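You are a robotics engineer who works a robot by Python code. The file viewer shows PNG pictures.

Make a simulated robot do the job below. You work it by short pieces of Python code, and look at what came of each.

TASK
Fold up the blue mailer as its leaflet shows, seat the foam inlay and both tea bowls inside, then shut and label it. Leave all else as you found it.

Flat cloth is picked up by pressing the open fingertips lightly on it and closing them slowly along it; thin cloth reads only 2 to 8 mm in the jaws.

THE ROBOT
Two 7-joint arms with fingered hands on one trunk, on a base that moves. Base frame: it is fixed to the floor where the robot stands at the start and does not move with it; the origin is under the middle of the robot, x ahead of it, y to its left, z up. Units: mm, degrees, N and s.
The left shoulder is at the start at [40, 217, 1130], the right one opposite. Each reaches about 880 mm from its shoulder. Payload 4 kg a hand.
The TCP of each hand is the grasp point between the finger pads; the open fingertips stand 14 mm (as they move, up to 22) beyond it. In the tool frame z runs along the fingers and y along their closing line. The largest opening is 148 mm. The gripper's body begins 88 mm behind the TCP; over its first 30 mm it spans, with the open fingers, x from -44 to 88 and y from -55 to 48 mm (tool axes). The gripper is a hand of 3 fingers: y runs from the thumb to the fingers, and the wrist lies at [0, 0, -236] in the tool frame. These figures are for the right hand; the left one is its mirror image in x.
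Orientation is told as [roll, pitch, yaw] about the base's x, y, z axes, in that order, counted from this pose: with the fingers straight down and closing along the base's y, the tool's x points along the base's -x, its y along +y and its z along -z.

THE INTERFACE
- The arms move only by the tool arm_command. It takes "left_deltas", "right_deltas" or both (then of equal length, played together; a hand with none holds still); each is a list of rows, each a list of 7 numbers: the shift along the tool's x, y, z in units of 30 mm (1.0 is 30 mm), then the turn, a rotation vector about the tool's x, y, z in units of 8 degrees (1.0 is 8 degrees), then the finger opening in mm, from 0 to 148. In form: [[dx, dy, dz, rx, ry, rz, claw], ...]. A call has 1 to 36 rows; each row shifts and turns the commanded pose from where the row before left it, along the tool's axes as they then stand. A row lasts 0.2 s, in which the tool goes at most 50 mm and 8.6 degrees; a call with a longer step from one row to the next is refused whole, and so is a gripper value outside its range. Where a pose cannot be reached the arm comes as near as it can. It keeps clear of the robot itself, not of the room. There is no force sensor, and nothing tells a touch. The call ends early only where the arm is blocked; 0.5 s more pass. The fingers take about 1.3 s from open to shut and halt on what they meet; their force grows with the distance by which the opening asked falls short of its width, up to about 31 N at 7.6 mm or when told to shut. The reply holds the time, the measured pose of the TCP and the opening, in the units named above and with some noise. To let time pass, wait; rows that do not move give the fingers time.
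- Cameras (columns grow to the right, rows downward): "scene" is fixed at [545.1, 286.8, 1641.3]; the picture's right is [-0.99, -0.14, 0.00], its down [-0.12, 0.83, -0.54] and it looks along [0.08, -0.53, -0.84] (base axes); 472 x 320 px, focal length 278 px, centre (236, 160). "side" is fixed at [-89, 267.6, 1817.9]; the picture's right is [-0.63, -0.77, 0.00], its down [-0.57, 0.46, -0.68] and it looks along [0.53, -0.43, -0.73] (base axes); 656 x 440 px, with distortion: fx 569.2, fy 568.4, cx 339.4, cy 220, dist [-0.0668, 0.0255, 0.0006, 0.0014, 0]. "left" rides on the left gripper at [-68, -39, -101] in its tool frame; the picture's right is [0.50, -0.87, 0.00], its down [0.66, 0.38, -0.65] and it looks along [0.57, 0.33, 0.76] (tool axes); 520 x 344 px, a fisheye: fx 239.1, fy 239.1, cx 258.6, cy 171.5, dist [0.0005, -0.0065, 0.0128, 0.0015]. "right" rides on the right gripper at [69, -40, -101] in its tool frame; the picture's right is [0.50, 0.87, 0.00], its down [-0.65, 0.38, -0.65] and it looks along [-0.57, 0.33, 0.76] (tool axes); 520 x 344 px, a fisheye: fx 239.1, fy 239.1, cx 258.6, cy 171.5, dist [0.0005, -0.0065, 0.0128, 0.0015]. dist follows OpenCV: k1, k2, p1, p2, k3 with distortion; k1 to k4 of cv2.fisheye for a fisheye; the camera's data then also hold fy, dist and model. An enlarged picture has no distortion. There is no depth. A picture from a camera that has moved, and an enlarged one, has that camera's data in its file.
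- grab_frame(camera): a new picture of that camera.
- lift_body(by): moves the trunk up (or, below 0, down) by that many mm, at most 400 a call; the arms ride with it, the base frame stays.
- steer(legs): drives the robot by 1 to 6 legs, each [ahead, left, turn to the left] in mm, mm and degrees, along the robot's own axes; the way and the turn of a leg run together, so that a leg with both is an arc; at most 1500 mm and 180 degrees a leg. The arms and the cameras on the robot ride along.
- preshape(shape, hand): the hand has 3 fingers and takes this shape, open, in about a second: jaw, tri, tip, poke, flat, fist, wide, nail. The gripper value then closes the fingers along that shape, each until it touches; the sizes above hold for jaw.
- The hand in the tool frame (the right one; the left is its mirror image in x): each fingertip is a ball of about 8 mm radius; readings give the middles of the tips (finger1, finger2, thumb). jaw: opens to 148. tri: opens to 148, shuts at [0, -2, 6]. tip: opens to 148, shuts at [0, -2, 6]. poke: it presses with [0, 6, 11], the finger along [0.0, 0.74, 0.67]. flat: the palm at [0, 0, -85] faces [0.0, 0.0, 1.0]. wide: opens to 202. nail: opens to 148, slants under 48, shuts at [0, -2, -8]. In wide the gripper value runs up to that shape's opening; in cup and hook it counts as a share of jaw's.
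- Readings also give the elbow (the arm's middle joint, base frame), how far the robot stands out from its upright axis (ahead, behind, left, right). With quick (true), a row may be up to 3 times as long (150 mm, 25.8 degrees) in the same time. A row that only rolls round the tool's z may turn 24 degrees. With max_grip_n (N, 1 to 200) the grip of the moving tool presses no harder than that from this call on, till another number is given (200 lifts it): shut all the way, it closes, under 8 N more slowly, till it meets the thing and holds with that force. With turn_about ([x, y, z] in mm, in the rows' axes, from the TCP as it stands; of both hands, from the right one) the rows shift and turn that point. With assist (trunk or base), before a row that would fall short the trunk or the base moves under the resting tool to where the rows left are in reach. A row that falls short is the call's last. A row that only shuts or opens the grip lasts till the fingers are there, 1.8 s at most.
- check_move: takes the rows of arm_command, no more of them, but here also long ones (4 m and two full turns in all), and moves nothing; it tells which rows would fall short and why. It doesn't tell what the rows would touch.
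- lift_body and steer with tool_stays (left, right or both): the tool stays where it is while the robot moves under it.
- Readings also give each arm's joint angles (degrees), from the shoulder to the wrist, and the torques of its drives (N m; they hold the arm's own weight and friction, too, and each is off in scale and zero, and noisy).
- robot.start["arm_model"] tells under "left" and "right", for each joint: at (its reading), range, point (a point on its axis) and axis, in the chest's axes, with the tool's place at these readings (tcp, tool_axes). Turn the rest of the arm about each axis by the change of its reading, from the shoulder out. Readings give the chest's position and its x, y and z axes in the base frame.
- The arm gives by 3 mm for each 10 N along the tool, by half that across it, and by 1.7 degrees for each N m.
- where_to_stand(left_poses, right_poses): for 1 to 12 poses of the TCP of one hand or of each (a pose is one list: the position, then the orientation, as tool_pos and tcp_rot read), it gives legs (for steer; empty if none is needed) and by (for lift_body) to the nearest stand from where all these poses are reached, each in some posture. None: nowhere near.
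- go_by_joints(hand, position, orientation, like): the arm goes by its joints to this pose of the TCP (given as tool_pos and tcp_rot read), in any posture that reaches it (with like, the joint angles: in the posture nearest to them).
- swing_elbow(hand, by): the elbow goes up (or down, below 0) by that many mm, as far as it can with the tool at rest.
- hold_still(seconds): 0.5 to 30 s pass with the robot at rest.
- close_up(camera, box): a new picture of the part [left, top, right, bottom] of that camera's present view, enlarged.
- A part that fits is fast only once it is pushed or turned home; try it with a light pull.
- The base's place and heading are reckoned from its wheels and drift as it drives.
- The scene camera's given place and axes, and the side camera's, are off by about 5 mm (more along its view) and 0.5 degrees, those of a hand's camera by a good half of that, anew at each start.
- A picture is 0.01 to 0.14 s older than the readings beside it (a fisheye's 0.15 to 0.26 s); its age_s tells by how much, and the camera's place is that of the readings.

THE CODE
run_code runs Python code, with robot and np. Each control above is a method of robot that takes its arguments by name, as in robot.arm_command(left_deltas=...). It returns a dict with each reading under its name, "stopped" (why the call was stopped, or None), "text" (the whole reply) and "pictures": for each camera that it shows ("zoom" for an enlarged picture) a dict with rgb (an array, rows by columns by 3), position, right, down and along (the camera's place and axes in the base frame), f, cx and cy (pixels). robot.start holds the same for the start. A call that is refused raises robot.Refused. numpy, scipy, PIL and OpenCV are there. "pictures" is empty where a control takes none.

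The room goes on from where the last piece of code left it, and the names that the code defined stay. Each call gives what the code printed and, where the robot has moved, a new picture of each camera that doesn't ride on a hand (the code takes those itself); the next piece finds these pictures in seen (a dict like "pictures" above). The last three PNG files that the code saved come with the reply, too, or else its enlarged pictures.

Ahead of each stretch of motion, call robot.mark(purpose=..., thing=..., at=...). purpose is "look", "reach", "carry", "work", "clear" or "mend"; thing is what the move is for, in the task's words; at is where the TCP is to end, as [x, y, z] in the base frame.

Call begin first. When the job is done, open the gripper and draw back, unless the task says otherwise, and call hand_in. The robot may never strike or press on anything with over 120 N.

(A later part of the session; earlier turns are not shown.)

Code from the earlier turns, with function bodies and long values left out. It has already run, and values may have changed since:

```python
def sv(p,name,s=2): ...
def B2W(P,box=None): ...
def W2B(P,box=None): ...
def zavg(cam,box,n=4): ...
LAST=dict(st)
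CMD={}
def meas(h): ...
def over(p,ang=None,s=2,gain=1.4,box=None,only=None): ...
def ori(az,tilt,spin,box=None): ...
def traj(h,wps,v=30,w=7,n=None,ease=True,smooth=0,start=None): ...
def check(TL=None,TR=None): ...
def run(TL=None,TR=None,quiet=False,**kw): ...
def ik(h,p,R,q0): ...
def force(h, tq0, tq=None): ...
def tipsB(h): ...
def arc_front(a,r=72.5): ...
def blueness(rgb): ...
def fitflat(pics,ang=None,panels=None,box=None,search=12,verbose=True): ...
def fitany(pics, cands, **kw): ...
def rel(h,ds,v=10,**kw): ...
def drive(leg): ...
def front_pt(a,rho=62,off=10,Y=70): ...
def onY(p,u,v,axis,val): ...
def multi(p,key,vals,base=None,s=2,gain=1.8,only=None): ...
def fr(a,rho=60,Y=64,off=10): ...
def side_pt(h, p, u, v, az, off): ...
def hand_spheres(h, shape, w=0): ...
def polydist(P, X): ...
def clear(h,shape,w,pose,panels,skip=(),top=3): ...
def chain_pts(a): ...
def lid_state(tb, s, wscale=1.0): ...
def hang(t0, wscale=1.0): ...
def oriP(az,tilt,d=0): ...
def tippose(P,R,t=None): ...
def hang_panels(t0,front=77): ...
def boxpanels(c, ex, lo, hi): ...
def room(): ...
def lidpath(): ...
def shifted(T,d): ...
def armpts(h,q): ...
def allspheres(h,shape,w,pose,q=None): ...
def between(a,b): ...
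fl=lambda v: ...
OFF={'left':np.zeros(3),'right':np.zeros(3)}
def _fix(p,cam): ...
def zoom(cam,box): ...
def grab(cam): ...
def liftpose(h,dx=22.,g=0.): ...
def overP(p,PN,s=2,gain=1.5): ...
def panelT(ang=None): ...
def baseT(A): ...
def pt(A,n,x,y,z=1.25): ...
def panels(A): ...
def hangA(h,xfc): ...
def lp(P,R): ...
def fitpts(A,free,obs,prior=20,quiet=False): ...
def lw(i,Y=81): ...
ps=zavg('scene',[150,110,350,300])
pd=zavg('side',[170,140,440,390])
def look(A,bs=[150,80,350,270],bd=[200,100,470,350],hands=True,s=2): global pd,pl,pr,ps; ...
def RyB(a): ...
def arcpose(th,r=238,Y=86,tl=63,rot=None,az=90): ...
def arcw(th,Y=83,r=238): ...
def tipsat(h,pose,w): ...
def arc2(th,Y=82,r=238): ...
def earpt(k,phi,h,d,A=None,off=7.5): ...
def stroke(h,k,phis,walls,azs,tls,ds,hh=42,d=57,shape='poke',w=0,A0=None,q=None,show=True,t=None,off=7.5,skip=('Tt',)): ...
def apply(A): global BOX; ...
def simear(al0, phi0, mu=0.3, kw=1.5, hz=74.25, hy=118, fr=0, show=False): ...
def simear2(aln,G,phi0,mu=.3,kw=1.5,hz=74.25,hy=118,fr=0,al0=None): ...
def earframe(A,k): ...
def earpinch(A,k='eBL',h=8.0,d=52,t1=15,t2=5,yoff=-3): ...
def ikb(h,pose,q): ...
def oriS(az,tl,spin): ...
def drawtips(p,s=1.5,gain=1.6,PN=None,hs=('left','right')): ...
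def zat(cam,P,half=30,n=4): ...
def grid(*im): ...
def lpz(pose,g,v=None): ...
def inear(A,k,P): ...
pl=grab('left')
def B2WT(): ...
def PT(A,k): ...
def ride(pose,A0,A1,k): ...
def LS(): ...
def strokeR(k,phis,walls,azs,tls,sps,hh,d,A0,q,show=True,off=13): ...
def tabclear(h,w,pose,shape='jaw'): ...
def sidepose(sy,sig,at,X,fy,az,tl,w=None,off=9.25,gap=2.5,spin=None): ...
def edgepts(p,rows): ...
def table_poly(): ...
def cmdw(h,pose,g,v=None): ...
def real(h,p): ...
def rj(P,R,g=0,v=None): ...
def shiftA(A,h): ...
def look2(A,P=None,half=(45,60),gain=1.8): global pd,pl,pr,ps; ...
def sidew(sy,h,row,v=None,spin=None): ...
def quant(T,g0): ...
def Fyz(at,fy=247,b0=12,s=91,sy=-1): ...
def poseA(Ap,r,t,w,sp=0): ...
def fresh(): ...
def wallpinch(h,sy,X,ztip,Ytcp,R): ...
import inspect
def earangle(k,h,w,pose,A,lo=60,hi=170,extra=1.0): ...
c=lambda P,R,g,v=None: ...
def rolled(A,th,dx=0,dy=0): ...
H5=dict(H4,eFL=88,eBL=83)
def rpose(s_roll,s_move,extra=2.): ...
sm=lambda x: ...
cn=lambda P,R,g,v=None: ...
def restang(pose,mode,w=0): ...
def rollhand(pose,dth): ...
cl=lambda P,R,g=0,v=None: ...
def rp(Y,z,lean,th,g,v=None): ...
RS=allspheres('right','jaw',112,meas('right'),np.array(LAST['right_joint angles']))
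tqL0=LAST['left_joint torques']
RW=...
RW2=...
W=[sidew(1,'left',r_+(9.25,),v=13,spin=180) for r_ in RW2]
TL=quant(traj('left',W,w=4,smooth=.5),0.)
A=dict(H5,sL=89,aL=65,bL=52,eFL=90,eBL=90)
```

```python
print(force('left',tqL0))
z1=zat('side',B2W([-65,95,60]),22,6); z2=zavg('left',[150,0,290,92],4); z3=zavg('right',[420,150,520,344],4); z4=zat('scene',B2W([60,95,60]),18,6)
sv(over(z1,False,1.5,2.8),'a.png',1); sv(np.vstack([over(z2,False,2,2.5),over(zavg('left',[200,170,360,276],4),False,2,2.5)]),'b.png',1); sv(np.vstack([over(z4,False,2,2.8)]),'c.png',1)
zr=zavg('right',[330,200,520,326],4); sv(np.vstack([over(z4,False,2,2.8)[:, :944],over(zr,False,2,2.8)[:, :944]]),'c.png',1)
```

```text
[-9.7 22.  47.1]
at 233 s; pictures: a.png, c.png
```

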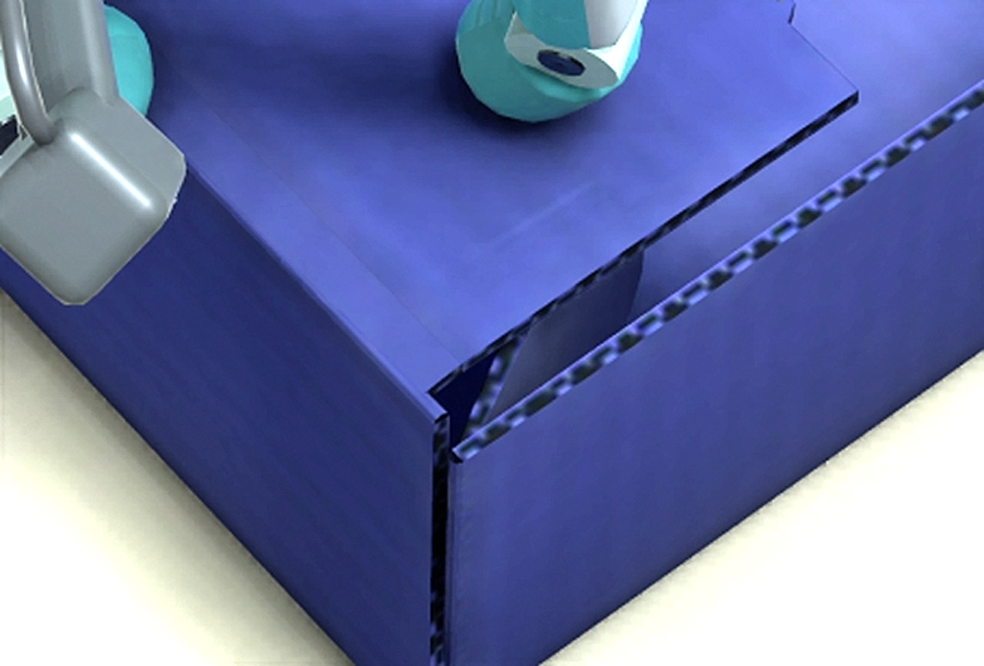

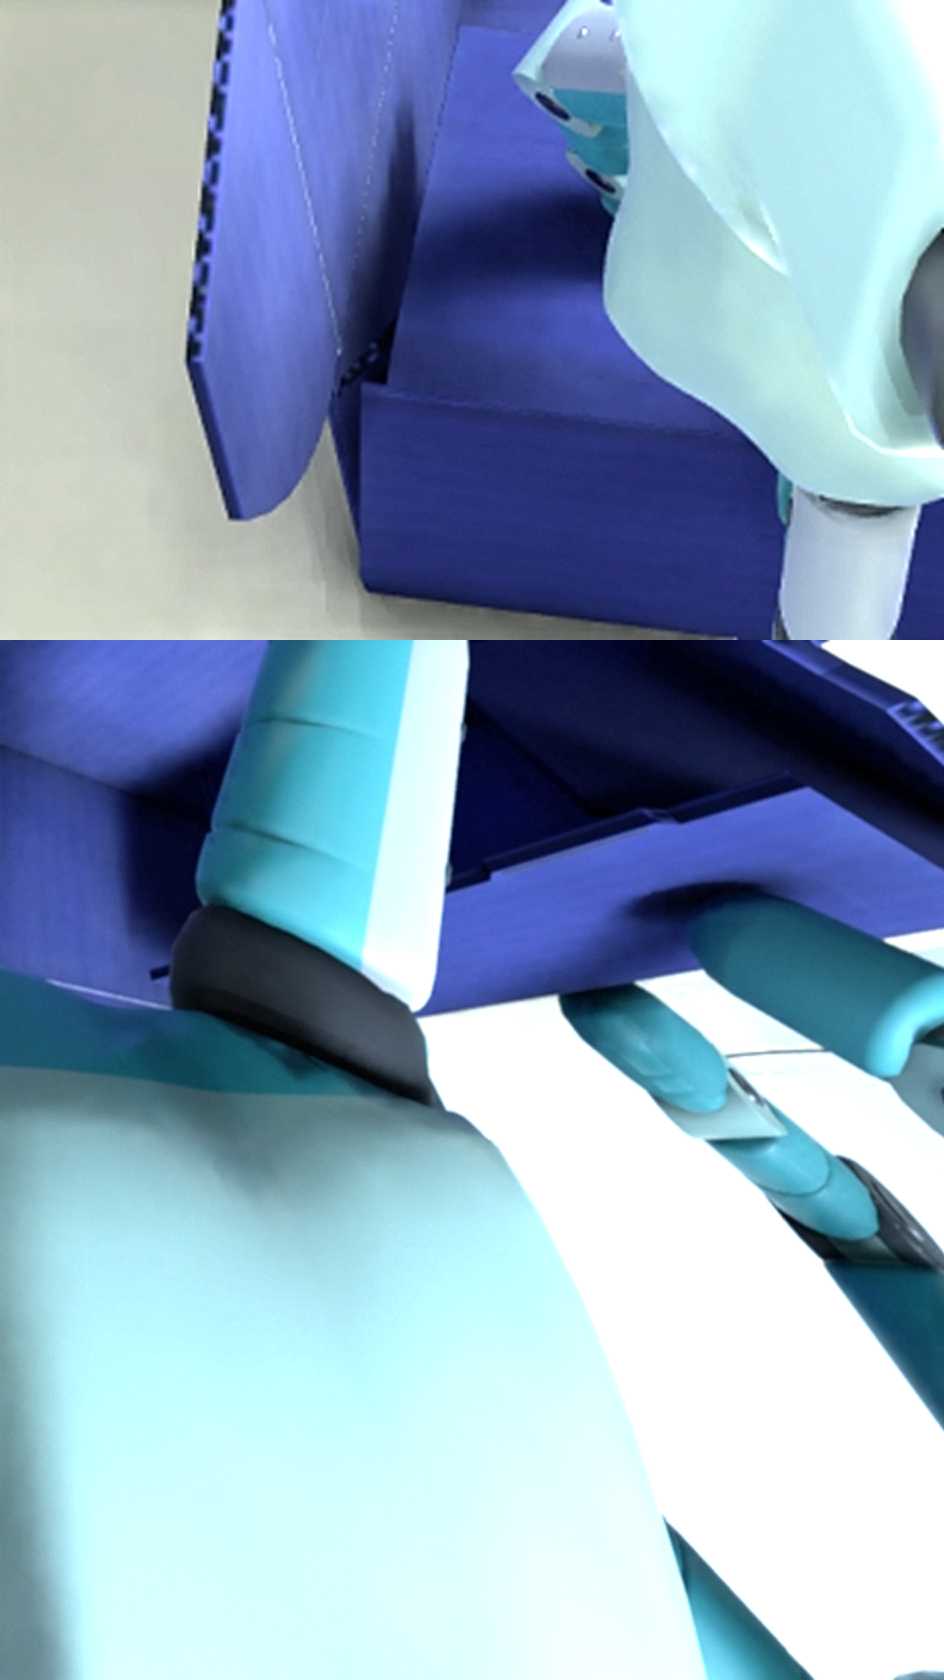

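```python
pose,w,As,F=sidepose(1,88,70,-3,247,-90,24,88,9.25,spin=180)
print(W2B(pose[0]),tipsat('left',pose,88),clear('left','jaw',88,pose,panels(dict(H5,eFL=90,eBL=90,**As)),skip=[('At','bL'),('Bt','bL')]))
m=meas('left')
W=[(m[0]-OFF['left']+[0,0,1],ori(90,17,180),88.,12),cmdw('left',(B2W([-3,95,91]),ori(90,19,180)),88.,7),cmdw('left',pose,88.,6)]
TL=traj('left',W,w=3,smooth=.4); TL=[(p,R,88.) for p,R,g in TL]
print([(W2B(p).round(0).tolist(),round(g)) for p,R,g in TL])
robot.mark(purpose='mend',thing="the mailer's left inner wall, eased up to free the thumb and the ears",at=fl(TL[-1][0]))
r=run(TL); print(tipsB('left'))
A=dict(H5,sL=88,aL=38,bL=32,eFL=90,eBL=90)
look2(A,P=[0,80,50],half=(50,70),gain=2.4)
```

```text
[-3.  98.1 98.2] {'Tt': array([ -3., 143.,  72.]), 'At': array([ 42.,  72., 103.]), 'Bt': array([-48.,  72., 103.]), 'cam': array([-55., 174., 196.])} [(5.9, 'Ad', 'bL'), (13.4, 'Tt', 'sL'), (13.5, 'Tt', 'aL')]
[([-1.0, 88.0, 62.0], 88), ([-1.0, 90.0, 70.0], 88), ([-1.0, 93.0, 80.0], 88), ([-1.0, 95.0, 86.0], 88), ([-1.0, 96.0, 91.0], 88), ([-1.0, 97.0, 94.0], 88), ([-1.0, 98.0, 96.0], 88)]
left box [-2.7 98.7 97.8] err [-1.3  0.6  2. ] [ 0.4 -0.1  0. ] w 86.8 q [  99.   29. -106.   98.  -91.   65.  136.] tq [18.64, -0.57, 7.81, -0.66, 0.38, -0.23, -0.03]
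right box [  2.2 -87.1  16.6] err [ 2.4  2.7 10.3] [ 1.1 -0.2  0.4] w 110.8 q [ 101.   25. -122.   94. -104.   76.  133.] tq [10.05, -1.2, 1.26, -0.09, -0.08, 0.09, 0.25]
t 234.6 stopped None
[[-48.2  72.1 103.3]
 [ 42.2  73.1 102.4]
 [ -2.7 141.7  72.8]]
at 235 s; pictures: scene, side, a.png, b.png, c.png
```

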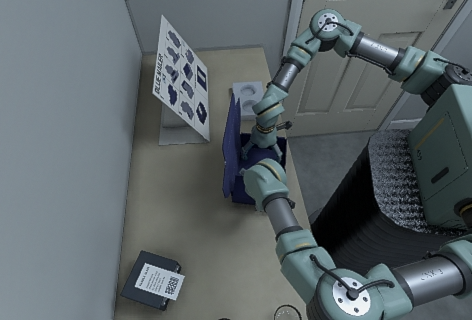

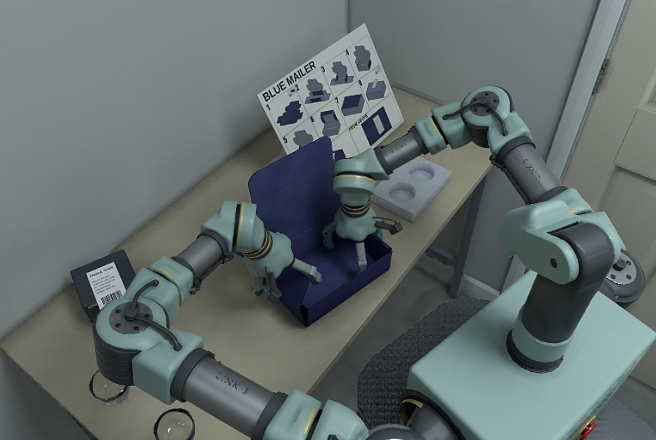

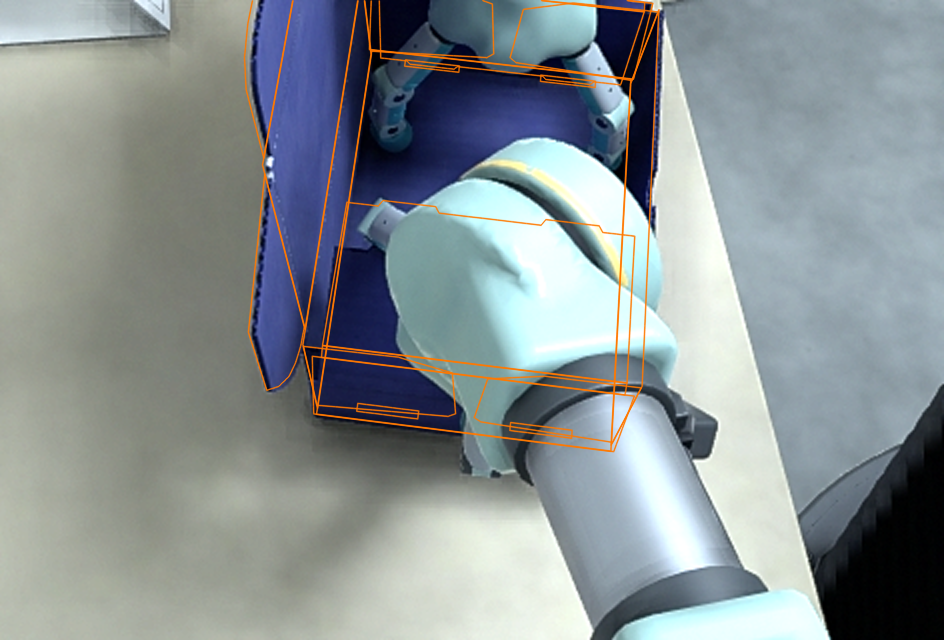

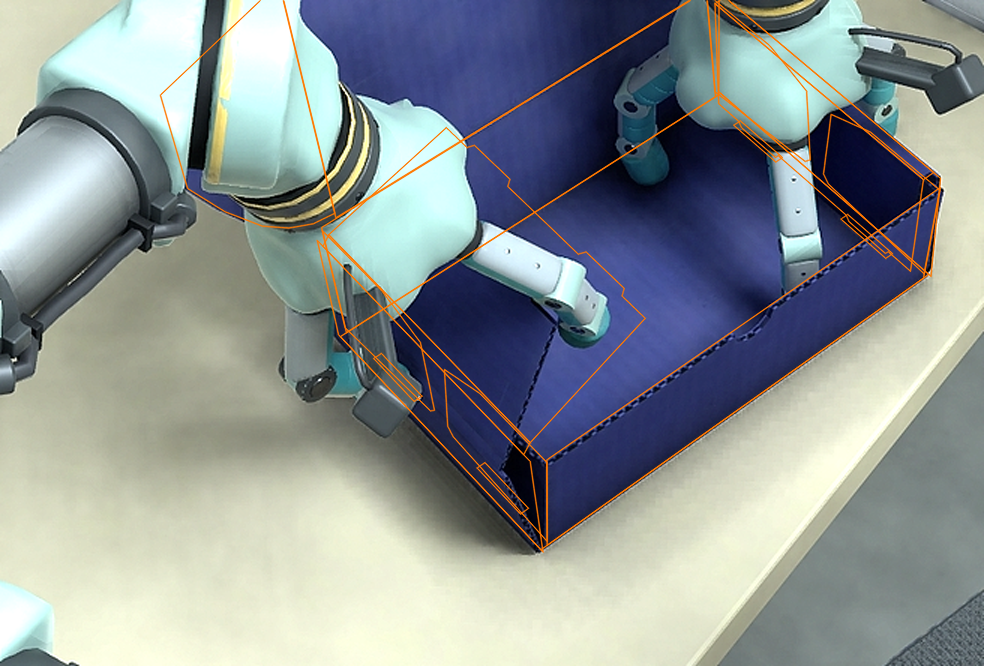

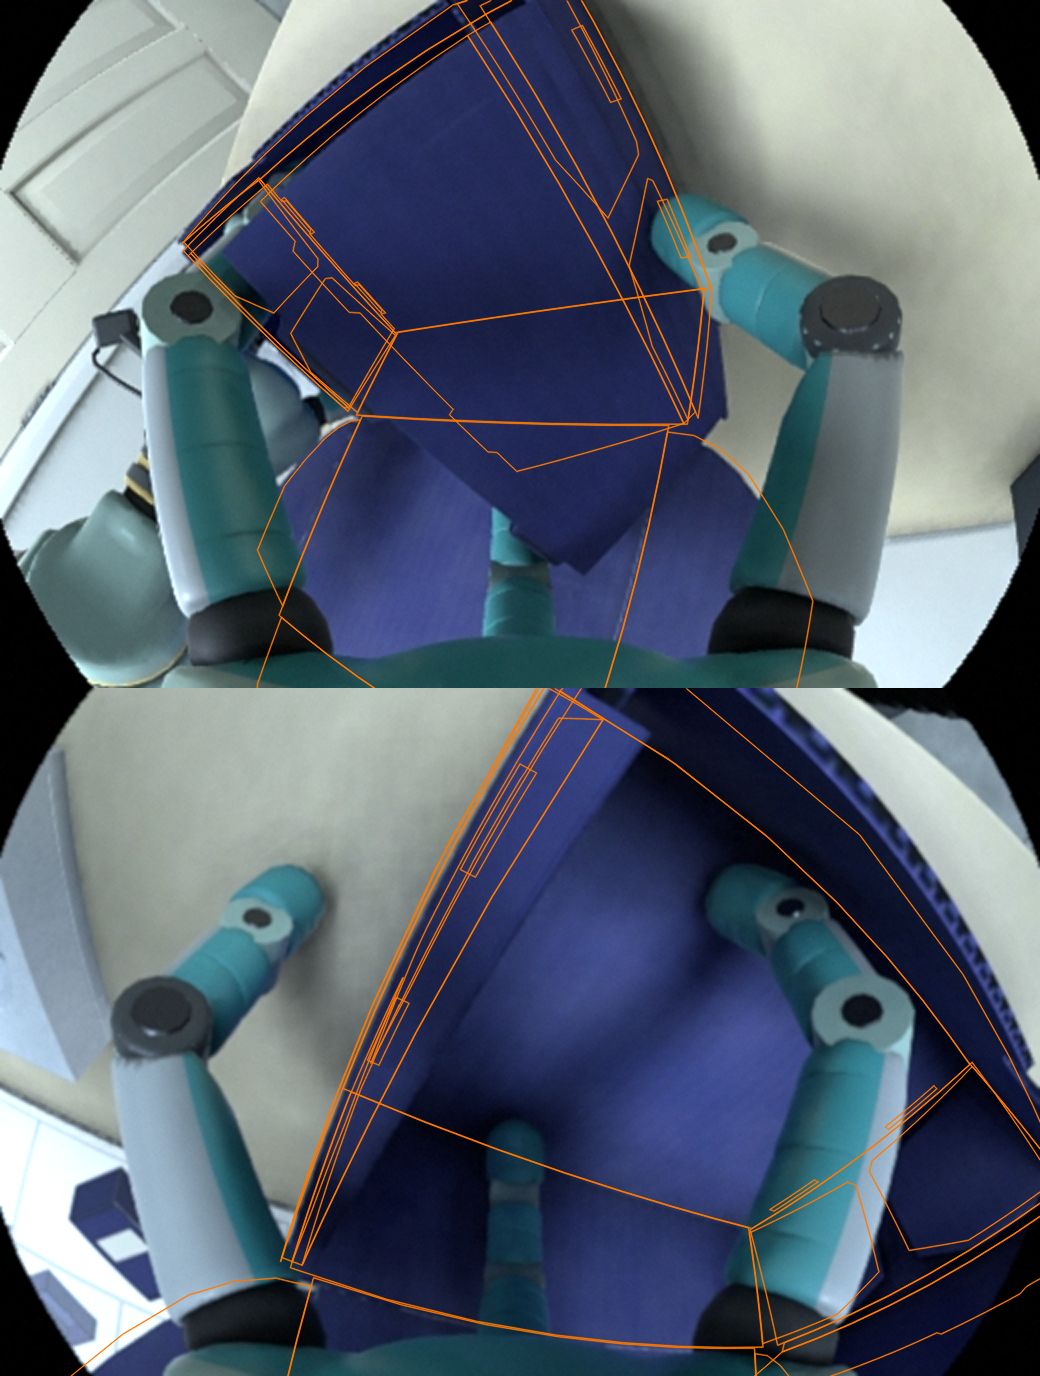

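```python
obs=[(('bL',70.5,268.5),(pl,584/2,573/2)),(('bL',-70.5,268.5),(pl,223/2,255/2)),(('bL',70.5,268.5),(ps,334/2,247/2)),(('bL',-70.5,268.5),(pd,557/1.5,321/1.5)),(('sL',-78,191),(pd,501/1.5,474/1.5)),(('sL',78,191),(pl,727/2,416/2)),
(('sL',78,191),(ps,311/2,380/2)),(('base',-76.5,118),(pd,538/1.5,552/1.5)),(('front',-149,114.5),(pd,544/1.5,464/1.5)),(('front',-149,-114.5),(pd,935/1.5,189/1.5)),(('back',149,114.5),(ps,305/2,349/2)),(('dL',214,170.5),(ps,269/2,389/2))]
A=fitpts(dict(H5,sL=78,aL=25,bL=20,eFL=88,eBL=85),['x','y','yaw','sL','aL','bL','back','front'],obs)
print(pt(A,'bL',0,268.5),pt(A,'sL',0,191))
print(clear('left','jaw',87,meas('left'),panels(A),top=5))
z1=zat('side',B2W([-65,115,75]),26,6)
sv(overP(z1,panels(A),1.5,2.6),'a.png',1); sv(overP(pl,panels(A),2,2.),'b.png',1); sv(overP(ps,panels(A),2,2.4),'c.png',1)
```

```text
{'x': 0.4, 'y': 2.1, 'yaw': 0.2, 'sL': 80.6, 'aL': 28.1, 'bL': 9.4, 'back': 85.3, 'front': 85.4} res mm [0.9 1.5 0.6 0.5 3.3 0.6 1.8 0.6 0.5 0.7 1.  2.6]
[  0.1  96.6 142.1] [ -0.  132.1  73.3]
[(-1.9, 'Am', 'bL'), (2.2, 'Tt', 'aL'), (2.2, 'Tt', 'sL'), (16.4, 'Tt', 'eBL'), (17.8, 'Tt', 'eFL')]
at 235 s; pictures: a.png, b.png, c.png
```

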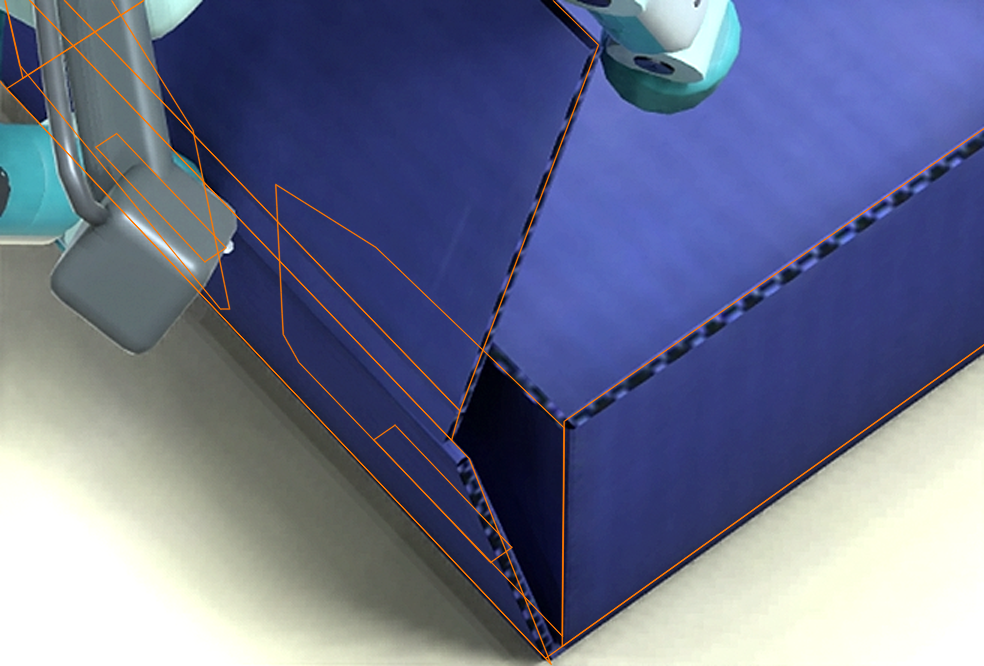

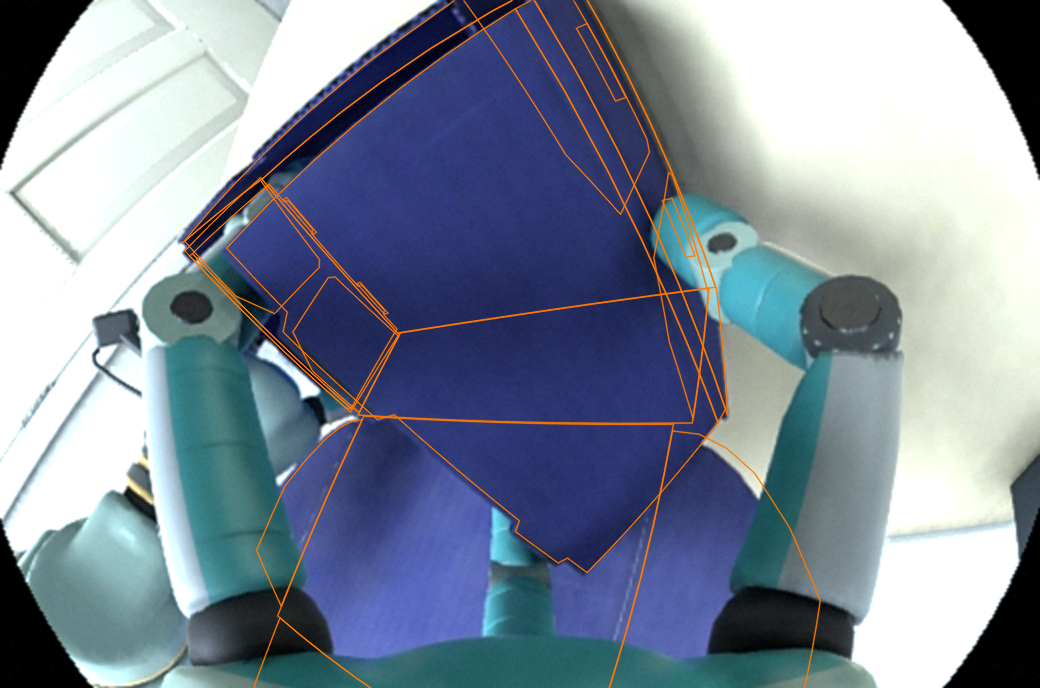

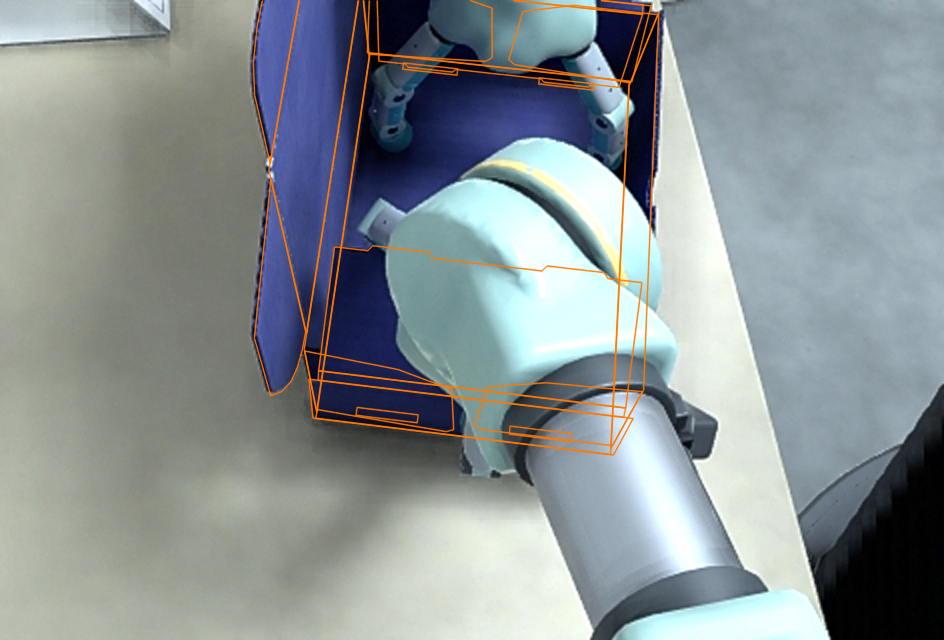

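```python
A=apply(A); RM=room(); H5.update(back=85.3,front=85.4); Acur=A
OFF['left']=np.array([-1.4,0.3,2.])
print(tipsB('left'))
def thumbpose(T,tl,w,X=-3):
    R=ori(90,tl,180); return (B2W([X,T[0],T[1]])-R@[0,-(8+w/2),6],R)
W=[cmdw('left',thumbpose((140,71),26,124),124.,9),cmdw('left',thumbpose((139,69),40,124),124.,16),cmdw('left',thumbpose((138,68),54,124),124.,16),cmdw('left',thumbpose((138,68),66,124),124.,16),cmdw('left',thumbpose((137,68),68,100),100.,8),cmdw('left',thumbpose((136,68),66,74),74.,8)]
TL=quant(traj('left',W,w=6,smooth=.3),88.)
q=np.array(LAST['left_joint angles'])
for p,R,g in TL:
    pose=(real('left',p),R); tp=tipsat('left',pose,g); s_=90-np.degrees(np.arctan2(tp['Tt'][1]-118-11.3,tp['Tt'][2]))
    PN=panels(dict(Acur,sL=s_)); PN.update(RM); q,e,el=ik('left',p,R,q)
    print(round(g),tp['Tt'],tp['At'],round(s_),pt(dict(Acur,sL=s_),'bL',0,271).round(0),clear('left','jaw',g,pose,PN,skip=[('Tt',None)]),between(allspheres('left','jaw',g,pose,q),RS)[0])
print(check(TL))
```

```text
BOX [ 525.4 -194.1    1. ]
[[-48.4  70.1 103.3]
 [ 42.   70.8 102.4]
 [ -2.6 139.6  72.8]]
94 [ -3. 141.  71.] [ 45.  66. 105.] 81 [  0.  93. 144.] [(1.3, 'Am', 'bL'), (5.7, 'Td', 'aL'), (5.7, 'Td', 'sL')] 107.5
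106 [ -3. 141.  71.] [ 50.  58. 110.] 81 [  0.  93. 144.] [(4.9, 'Td', 'aL'), (4.9, 'Td', 'sL'), (6.5, 'Td', 'bL')] 100.8
123 [ -3. 141.  71.] [ 57.  47. 117.] 81 [  0.  93. 144.] [(4.2, 'Td', 'aL'), (4.2, 'Td', 'sL'), (5.9, 'Td', 'bL')] 91.6
123 [ -3. 140.  70.] [ 57.  51. 125.] 81 [  0.  91. 144.] [(4.4, 'Td', 'aL'), (4.4, 'Td', 'sL'), (6.5, 'Td', 'bL')] 94.8
123 [ -3. 139.  70.] [ 57.  56. 133.] 82 [  0.  89. 144.] [(5.3, 'Td', 'aL'), (5.3, 'Td', 'sL'), (7.9, 'Td', 'bL')] 99.6
123 [ -3. 139.  69.] [ 57.  63. 140.] 82 [  0.  90. 144.] [(5.2, 'Td', 'aL'), (5.2, 'Td', 'sL'), (7.2, 'Ad', 'bL')] 105.9
123 [ -3. 138.  68.] [ 57.  70. 147.] 83 [  0.  88. 143.] [(4.9, 'Ad', 'bL'), (6.3, 'Td', 'aL'), (6.3, 'Td', 'sL')] 113.4
123 [ -3. 138.  68.] [ 57.  78. 153.] 83 [  0.  88. 143.] [(4.9, 'Ad', 'bL'), (6.3, 'Td', 'aL'), (6.3, 'Td', 'sL')] 121.6
123 [ -3. 138.  68.] [ 57.  87. 159.] 83 [  0.  88. 143.] [(6.5, 'At', 'bL'), (6.9, 'Td', 'aL'), (6.9, 'Td', 'sL')] 130.7
123 [ -3. 138.  68.] [ 57.  95. 163.] 83 [  0.  88. 143.] [(7.5, 'Td', 'aL'), (7.5, 'Td', 'sL'), (11.6, 'Td', 'bL')] 136.3
107 [ -3. 137.  68.] [ 50. 102. 153.] 84 [  0.  86. 143.] [(8.1, 'Td', 'aL'), (8.1, 'Td', 'sL'), (9.7, 'At', 'bL')] 144.1
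92 [ -3. 137.  68.] [ 44. 106. 142.] 84 [  0.  86. 143.] [(7.6, 'Bt', 'bL'), (7.9, 'Td', 'sL'), (8.0, 'Td', 'aL')] 146.7
80 [ -3. 136.  68.] [ 38. 108. 134.] 84 [  0.  84. 142.] [(6.4, 'At', 'bL'), (8.6, 'Td', 'sL'), (8.8, 'Td', 'aL')] 147.8
74 [ -3. 136.  68.] [ 36. 109. 130.] 84 [  0.  84. 142.] [(5.1, 'At', 'bL'), (8.4, 'Td', 'sL'), (8.6, 'Td', 'aL')] 148.6
every row is in reach
left fingertips at the last pose, as now bent (base frame): [[475.0, -88.0, 934.0], [566.0, -86.0, 934.0], [520.0, -57.0, 869.0]]
at 235 s; pictures: scene, side
```

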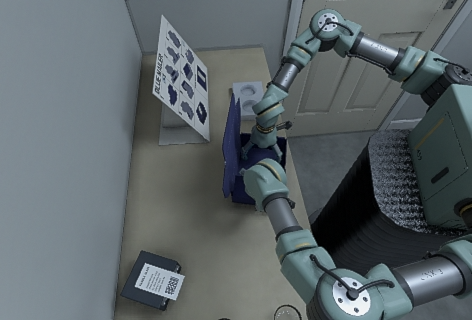

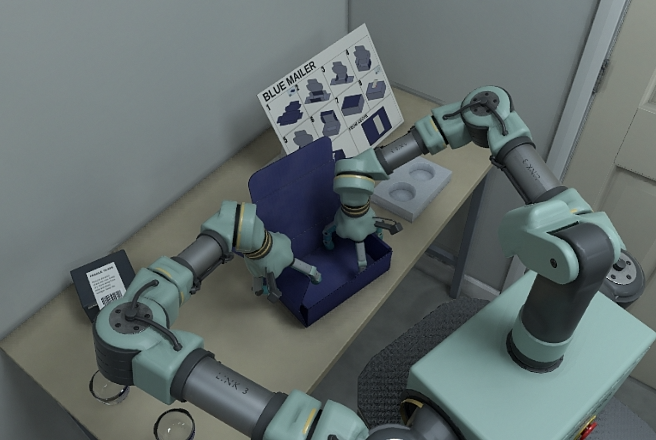

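```python
W=[cmdw('left',thumbpose((140,71),26,132),132.,10),cmdw('left',thumbpose((139,69),40,132),132.,17),cmdw('left',thumbpose((138,68),54,132),132.,17),cmdw('left',thumbpose((138,68),66,132),132.,17),cmdw('left',thumbpose((137,65),68,108),108.,9),cmdw('left',thumbpose((136,60),67,82),82.,9)]
TL=quant(traj('left',W,w=6,smooth=.3),88.)
TL=[(p,R,max(g,[108,128,132][i]) if i<3 else g) for i,(p,R,g) in enumerate(TL)]
print([round(g) for p,R,g in TL],check(TL))
robot.mark(purpose='mend',thing="the mailer's left inner wall, fingers brought back onto its outer face",at=fl(TL[-1][0]))
r=run(TL); print(tipsB('left'))
A=dict(Acur,sL=84)
look2(A,P=[0,80,70],half=(50,70),gain=2.4)
```

```text
[108, 128, 132, 132, 132, 132, 132, 132, 132, 132, 123, 109, 96, 86, 82] every row is in reach
left fingertips at the last pose, as now bent (base frame): [[475.0, -88.0, 930.0], [566.0, -87.0, 930.0], [520.0, -59.0, 864.0]]
left box [ -2.1 125.3 110.6] err [-0.6  3.3  5.2] [ 0.3 -0.5 -0.1] w 111.0 q [ 67.  47. -78.  94. -60.  53.  95.] tq [13.47, 0.27, 4.73, 1.0, 0.15, 0.21, 0.05]
right box [ -0.3 -89.   17.3] err [ 0.7  2.9 11. ] [ 1.3 -0.4 -0.1] w 112.9 q [ 101.   25. -122.   94. -104.   76.  134.] tq [10.89, 0.06, 1.15, 0.49, -0.37, -0.15, 0.0]
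t 238.5 stopped None
[[-54.7 106.  136.4]
 [ 49.2 105.  139.7]
 [ -1.5 145.8  50.4]]
at 239 s; pictures: scene, side, a.png, b.png, c.png
```

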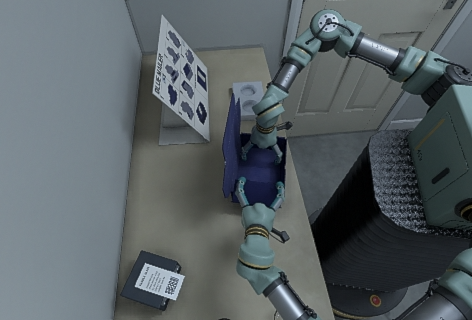

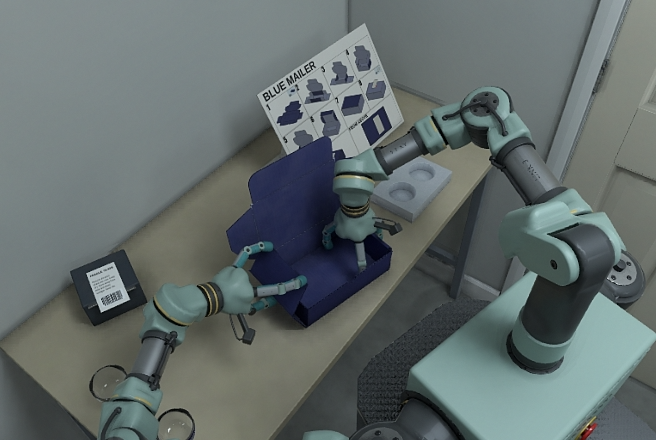

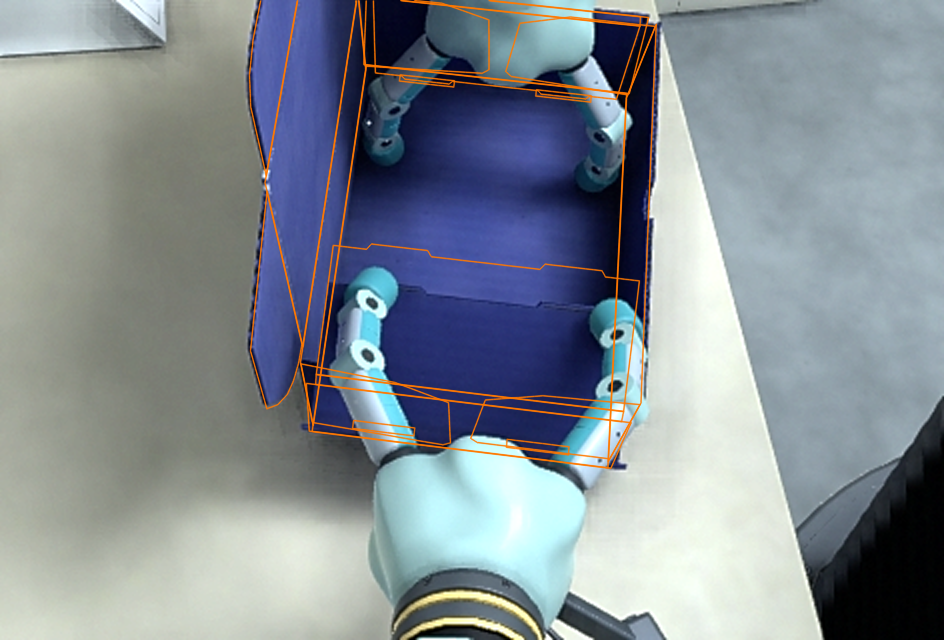

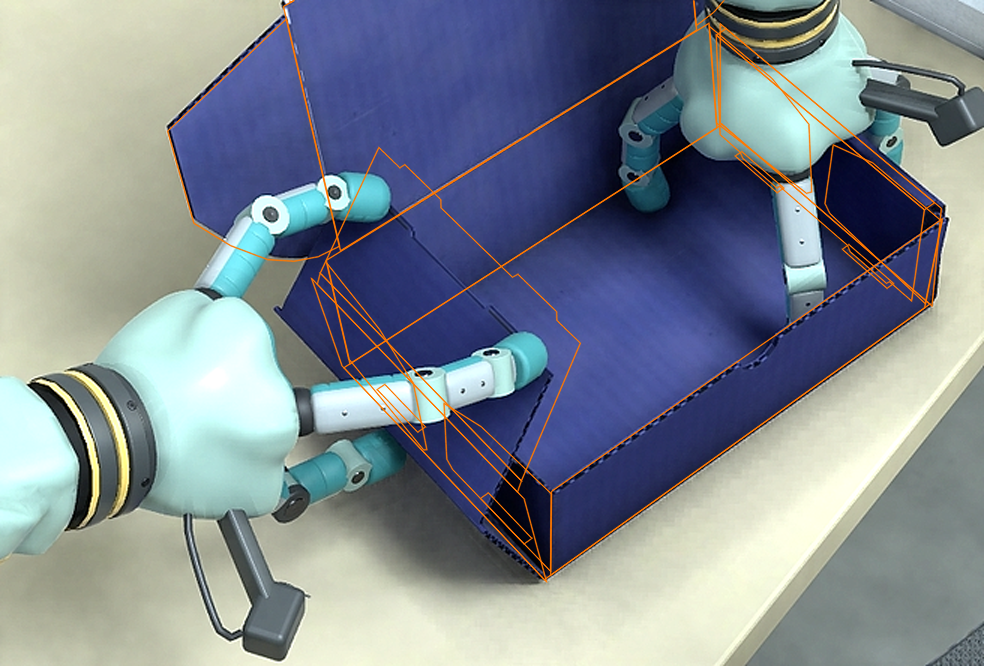

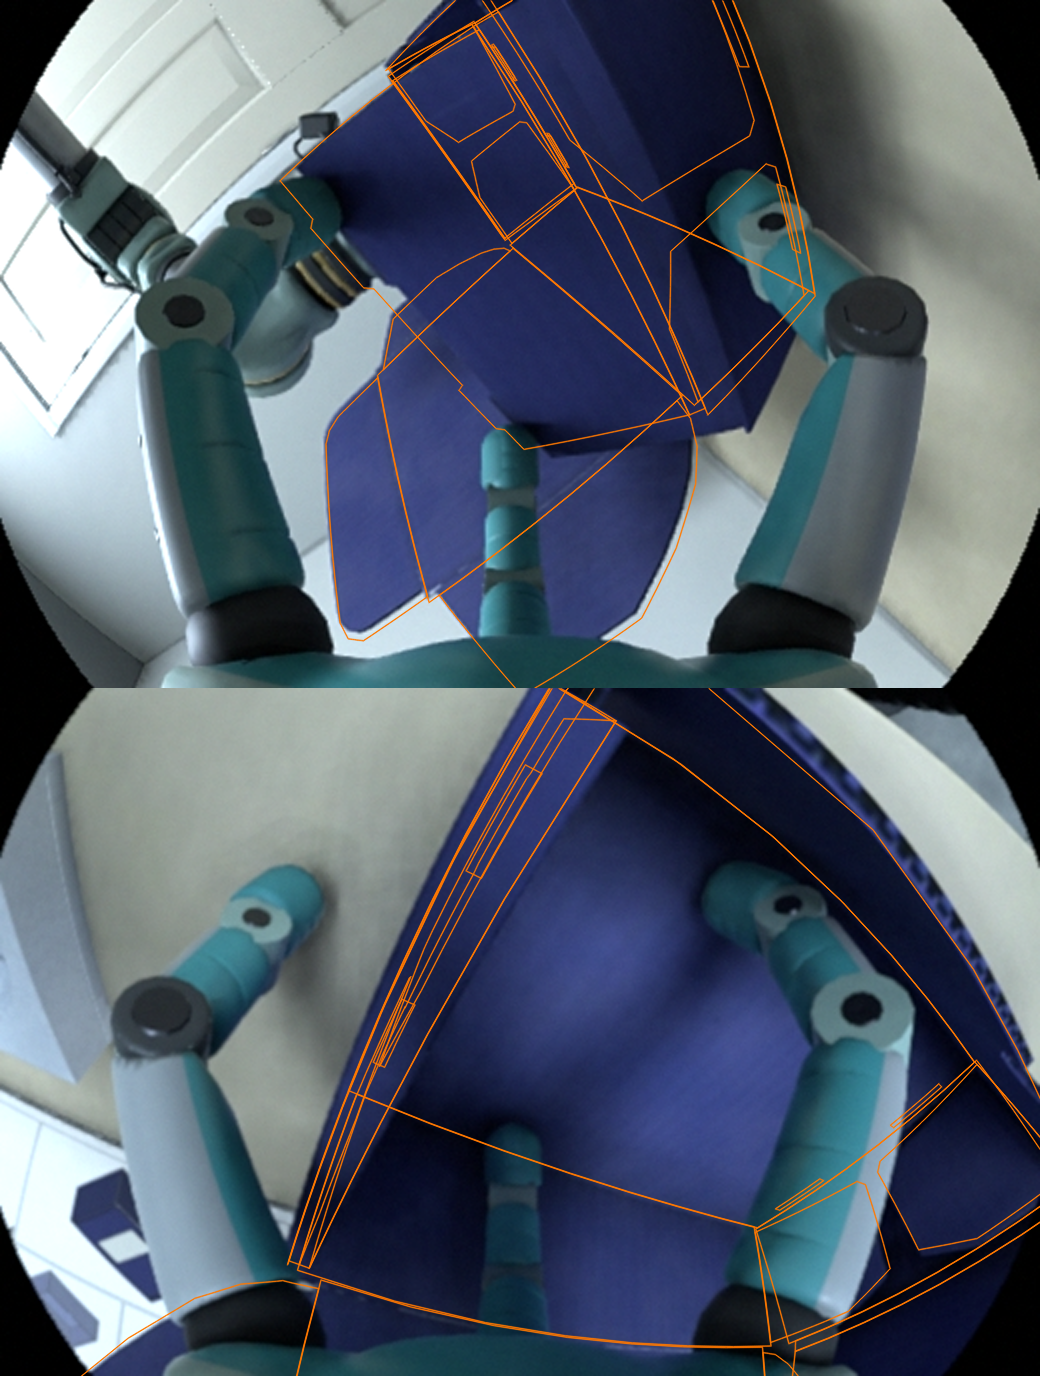

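```python
r=robot.grab_frame(camera='left'); print({k:v for k,v in r.items() if k in('t','left_width','left_fingertips','left_tool_pos','left_joint torques')}); print(r['text'][:1500])
obs=[(('bL',70.5,268.5),(pl,553/2,456/2)),(('bL',70.5,268.5),(ps,336/2,284/2)),(('bL',-70.5,268.5),(pd,549/1.5,374/1.5)),(('sL',-78,191),(pd,479/1.5,532/1.5)),(('sL',78,191),(pl,749/2,431/2)),(('sL',78,191),(pd,276/1.5,309/1.5)),
(('sL',78,191),(ps,302/2,428/2)),(('sL',-78,191),(ps,625/2,467/2)),(('base',-76.5,118),(pd,545/1.5,581/1.5)),(('front',-149,114.5),(pd,551/1.5,495/1.5)),(('front',-149,-114.5),(pd,944/1.5,219/1.5)),(('back',149,114.5),(ps,302/2,362/2)),(('dL',214,170.5),(ps,267/2,407/2))]
A=fitpts(dict(Acur,sL=70,aL=35,bL=20),['x','y','yaw','sL','aL','bL'],obs)
print(pt(A,'bL',0,268.5),pt(A,'sL',0,191))
print(clear('left','jaw',111,meas('left'),panels(A),top=5))
```

```text
{}
taken
{'x': -1.4, 'y': 0.1, 'yaw': -0.3, 'sL': 67.2, 'aL': 38.6, 'bL': 21.3} res mm [0.6 2.9 1.7 2.8 1.5 0.2 1.1 1.6 0.5 1.  0.9 0.7 0.2]
[ -0.9 101.8 131.5] [ -0.7 146.4  68.6]
[(-3.4, 'Tt', 'sL'), (-1.6, 'Bt', 'bL'), (6.9, 'Td', 'aL'), (16.3, 'Tt', 'eBL'), (19.4, 'Tt', 'eFL')]
at 239 s; pictures: none, as the robot has not moved
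```

```python
A=apply(dict(A,x=-1.0,y=0,yaw=-.2)); RM=room(); Acur=A
print(tipsB('left'))
for s_,at in[(68,60),(78,53),(88,46)]:
    As=dict(sL=s_,aL=at*.65,bL=at*.35); print(pt(As,'bL',0,267,1.25-9.25)[1:])
W=[cmdw('left',thumbpose((143,50),64,113),113.,5),cmdw('left',thumbpose((136.5,52),60,113),113.,6),cmdw('left',thumbpose((129.5,54),59,113),113.,6),cmdw('left',thumbpose((129,55),74,113),113.,9),cmdw('left',thumbpose((129,56),74,80),80.,5)]
TL=traj('left',W,w=5,smooth=.3,start=(CMD['left'][0],CMD['left'][1],113.))
g=[x[2] for x in TL]; g=g[1:]+g[-1:]
TL=quant([(p,R,x) for (p,R,_),x in zip(TL,g)],113.)
q=np.array(LAST['left_joint angles'])
for p,R,g in TL:
    pose=(real('left',p),R); tp=tipsat('left',pose,g); s_=90-np.degrees(np.arctan2(tp['Tt'][1]-118-9.5,tp['Tt'][2]))
    PN=panels(dict(Acur,sL=s_,aL=28,bL=10)); PN.update(RM); q,e,el=ik('left',p,R,q)
    print(round(g),tp['Tt'],tp['At'],round(s_),pt(dict(Acur,sL=s_,aL=28,bL=10),'bL',0,271).round(0),clear('left','jaw',g,pose,PN,skip=[('T',None)]))
print(check(TL))
```

```text
BOX [ 524.4 -194.1    0.8]
[[-54.1 105.9 136.4]
 [ 49.8 105.1 139.7]
 [ -1.  145.8  50.4]]
[107.9 135.6]
[ 92.1 137.2]
[ 75.9 136.4]
113 [ -3. 142.  47.] [ 53. 103. 136.] 73 [  0. 112. 146.] [(-8.2, 'Bd', 'bL'), (24.2, 'Am', 'dL'), (25.0, 'Ad', 'lid')]
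113 [ -3. 142.  50.] [ 53.  99. 137.] 74 [  0. 110. 146.] [(-8.9, 'Bd', 'bL'), (24.7, 'Am', 'dL'), (25.4, 'Ad', 'lid')]
113 [ -3. 139.  51.] [ 53.  93. 136.] 77 [  0. 101. 145.] [(-6.7, 'Ad', 'bL'), (24.8, 'Am', 'dL'), (25.4, 'Ad', 'lid')]
113 [ -3. 135.  52.] [ 53.  87. 136.] 82 [  0.  90. 143.] [(-9.1, 'Ad', 'bL'), (24.8, 'Am', 'dL'), (25.3, 'Ad', 'lid')]
113 [ -3. 131.  54.] [ 53.  81. 137.] 86 [  0.  79. 141.] [(-9.2, 'At', 'bL'), (24.9, 'Am', 'dL'), (24.9, 'Am', 'lid')]
113 [ -3. 130.  54.] [ 53.  84. 139.] 87 [  0.  76. 140.] [(-2.7, 'Bt', 'bL'), (25.0, 'Am', 'dL'), (25.3, 'Am', 'lid')]
113 [ -3. 129.  54.] [ 53.  91. 143.] 88 [  0.  74. 139.] [(7.1, 'At', 'bL'), (25.2, 'Am', 'dL'), (25.9, 'Ad', 'lid')]
109 [ -3. 129.  56.] [ 51.  98. 145.] 88 [  0.  73. 139.] [(14.4, 'At', 'bL'), (26.1, 'Am', 'dL'), (27.5, 'Ad', 'lid')]
100 [ -3. 128.  60.] [ 47. 104. 143.] 90 [  0.  71. 138.] [(19.9, 'At', 'bL'), (26.2, 'Am', 'dL'), (31.3, 'Ad', 'lid')]
90 [ -3. 128.  60.] [ 43. 106. 137.] 90 [  0.  71. 138.] [(17.4, 'Bt', 'bL'), (26.0, 'Am', 'dL'), (34.6, 'Ad', 'lid')]
83 [ -3. 128.  59.] [ 40. 107. 131.] 90 [  0.  71. 138.] [(15.2, 'At', 'bL'), (26.9, 'Am', 'dL'), (37.2, 'Ad', 'lid')]
80 [ -3. 129.  57.] [ 39. 109. 127.] 88 [  0.  73. 139.] [(11.8, 'At', 'bL'), (27.3, 'Am', 'dL'), (38.2, 'At', 'aL')]
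80 [ -3. 129.  56.] [ 39. 109. 125.] 88 [  0.  73. 139.] [(11.2, 'At', 'bL'), (27.1, 'Am', 'dL'), (36.6, 'At', 'aL')]
every row is in reach
left fingertips at the last pose, as now bent (base frame): [[468.0, -89.0, 934.0], [572.0, -88.0, 937.0], [520.0, -61.0, 843.0]]
at 239 s; pictures: scene, side
```

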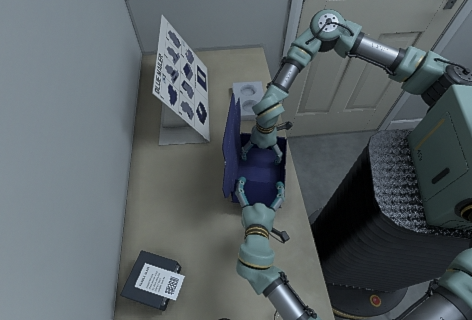

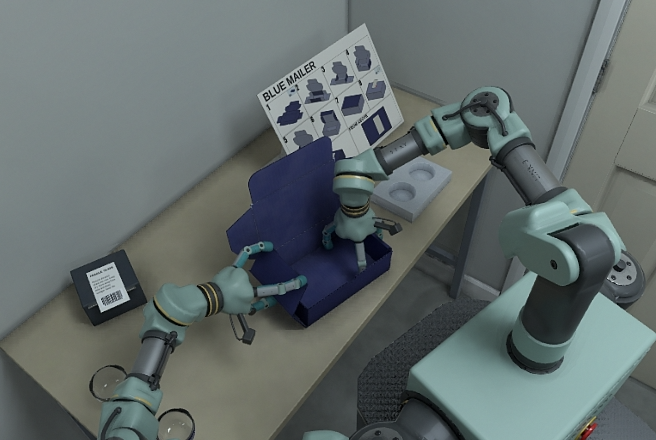

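```python
W=[cmdw('left',thumbpose((143,51),65.5,110),110.,5),cmdw('left',thumbpose((136.5,53),63,110),110.,6),cmdw('left',thumbpose((129.5,54),62,110),110.,6),cmdw('left',thumbpose((129,55),74,110),110.,9),cmdw('left',thumbpose((129,56),74,80),80.,5)]
TL=traj('left',W,w=5,smooth=.3,start=(CMD['left'][0]+[0,1,2],CMD['left'][1],110.))
g=[x[2] for x in TL]; g=g[1:]+g[-1:]
TL=quant([(p,R,x) for (p,R,_),x in zip(TL,g)],110.)
print([round(x[2]) for x in TL])
robot.mark(purpose='mend',thing="the mailer's left inner wall, fingers brought back onto its outer face",at=fl(TL[-1][0]))
r=run(TL); print(tipsB('left'))
A=dict(Acur,sL=88,aL=30,bL=10)
look2(A,P=[0,80,70],half=(50,70),gain=2.4)
```

```text
[110, 110, 110, 110, 110, 110, 101, 91, 83, 80, 80]
left box [ -1.3 125.3 108.6] err [0.3 4.1 6.8] [0.9 0.1 0. ] w 113.0 q [ 62.  46. -73.  92. -54.  55.  87.] tq [10.17, -0.83, 1.05, 1.86, -0.76, 0.34, -0.15]
right box [  1.5 -89.   17.3] err [ 1.2  2.9 11. ] [ 1.  -0.2 -0.1] w 112.2 q [ 101.   25. -122.   94. -104.   76.  133.] tq [10.01, -0.9, 1.64, 0.51, 0.06, 0.09, 0.0]
t 241.3 stopped None
[[-53.  109.1 142. ]
 [ 54.2 108.5 141.4]
 [ -1.2 137.6  47.8]]
at 241 s; pictures: scene, side, a.png, b.png, c.png
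```

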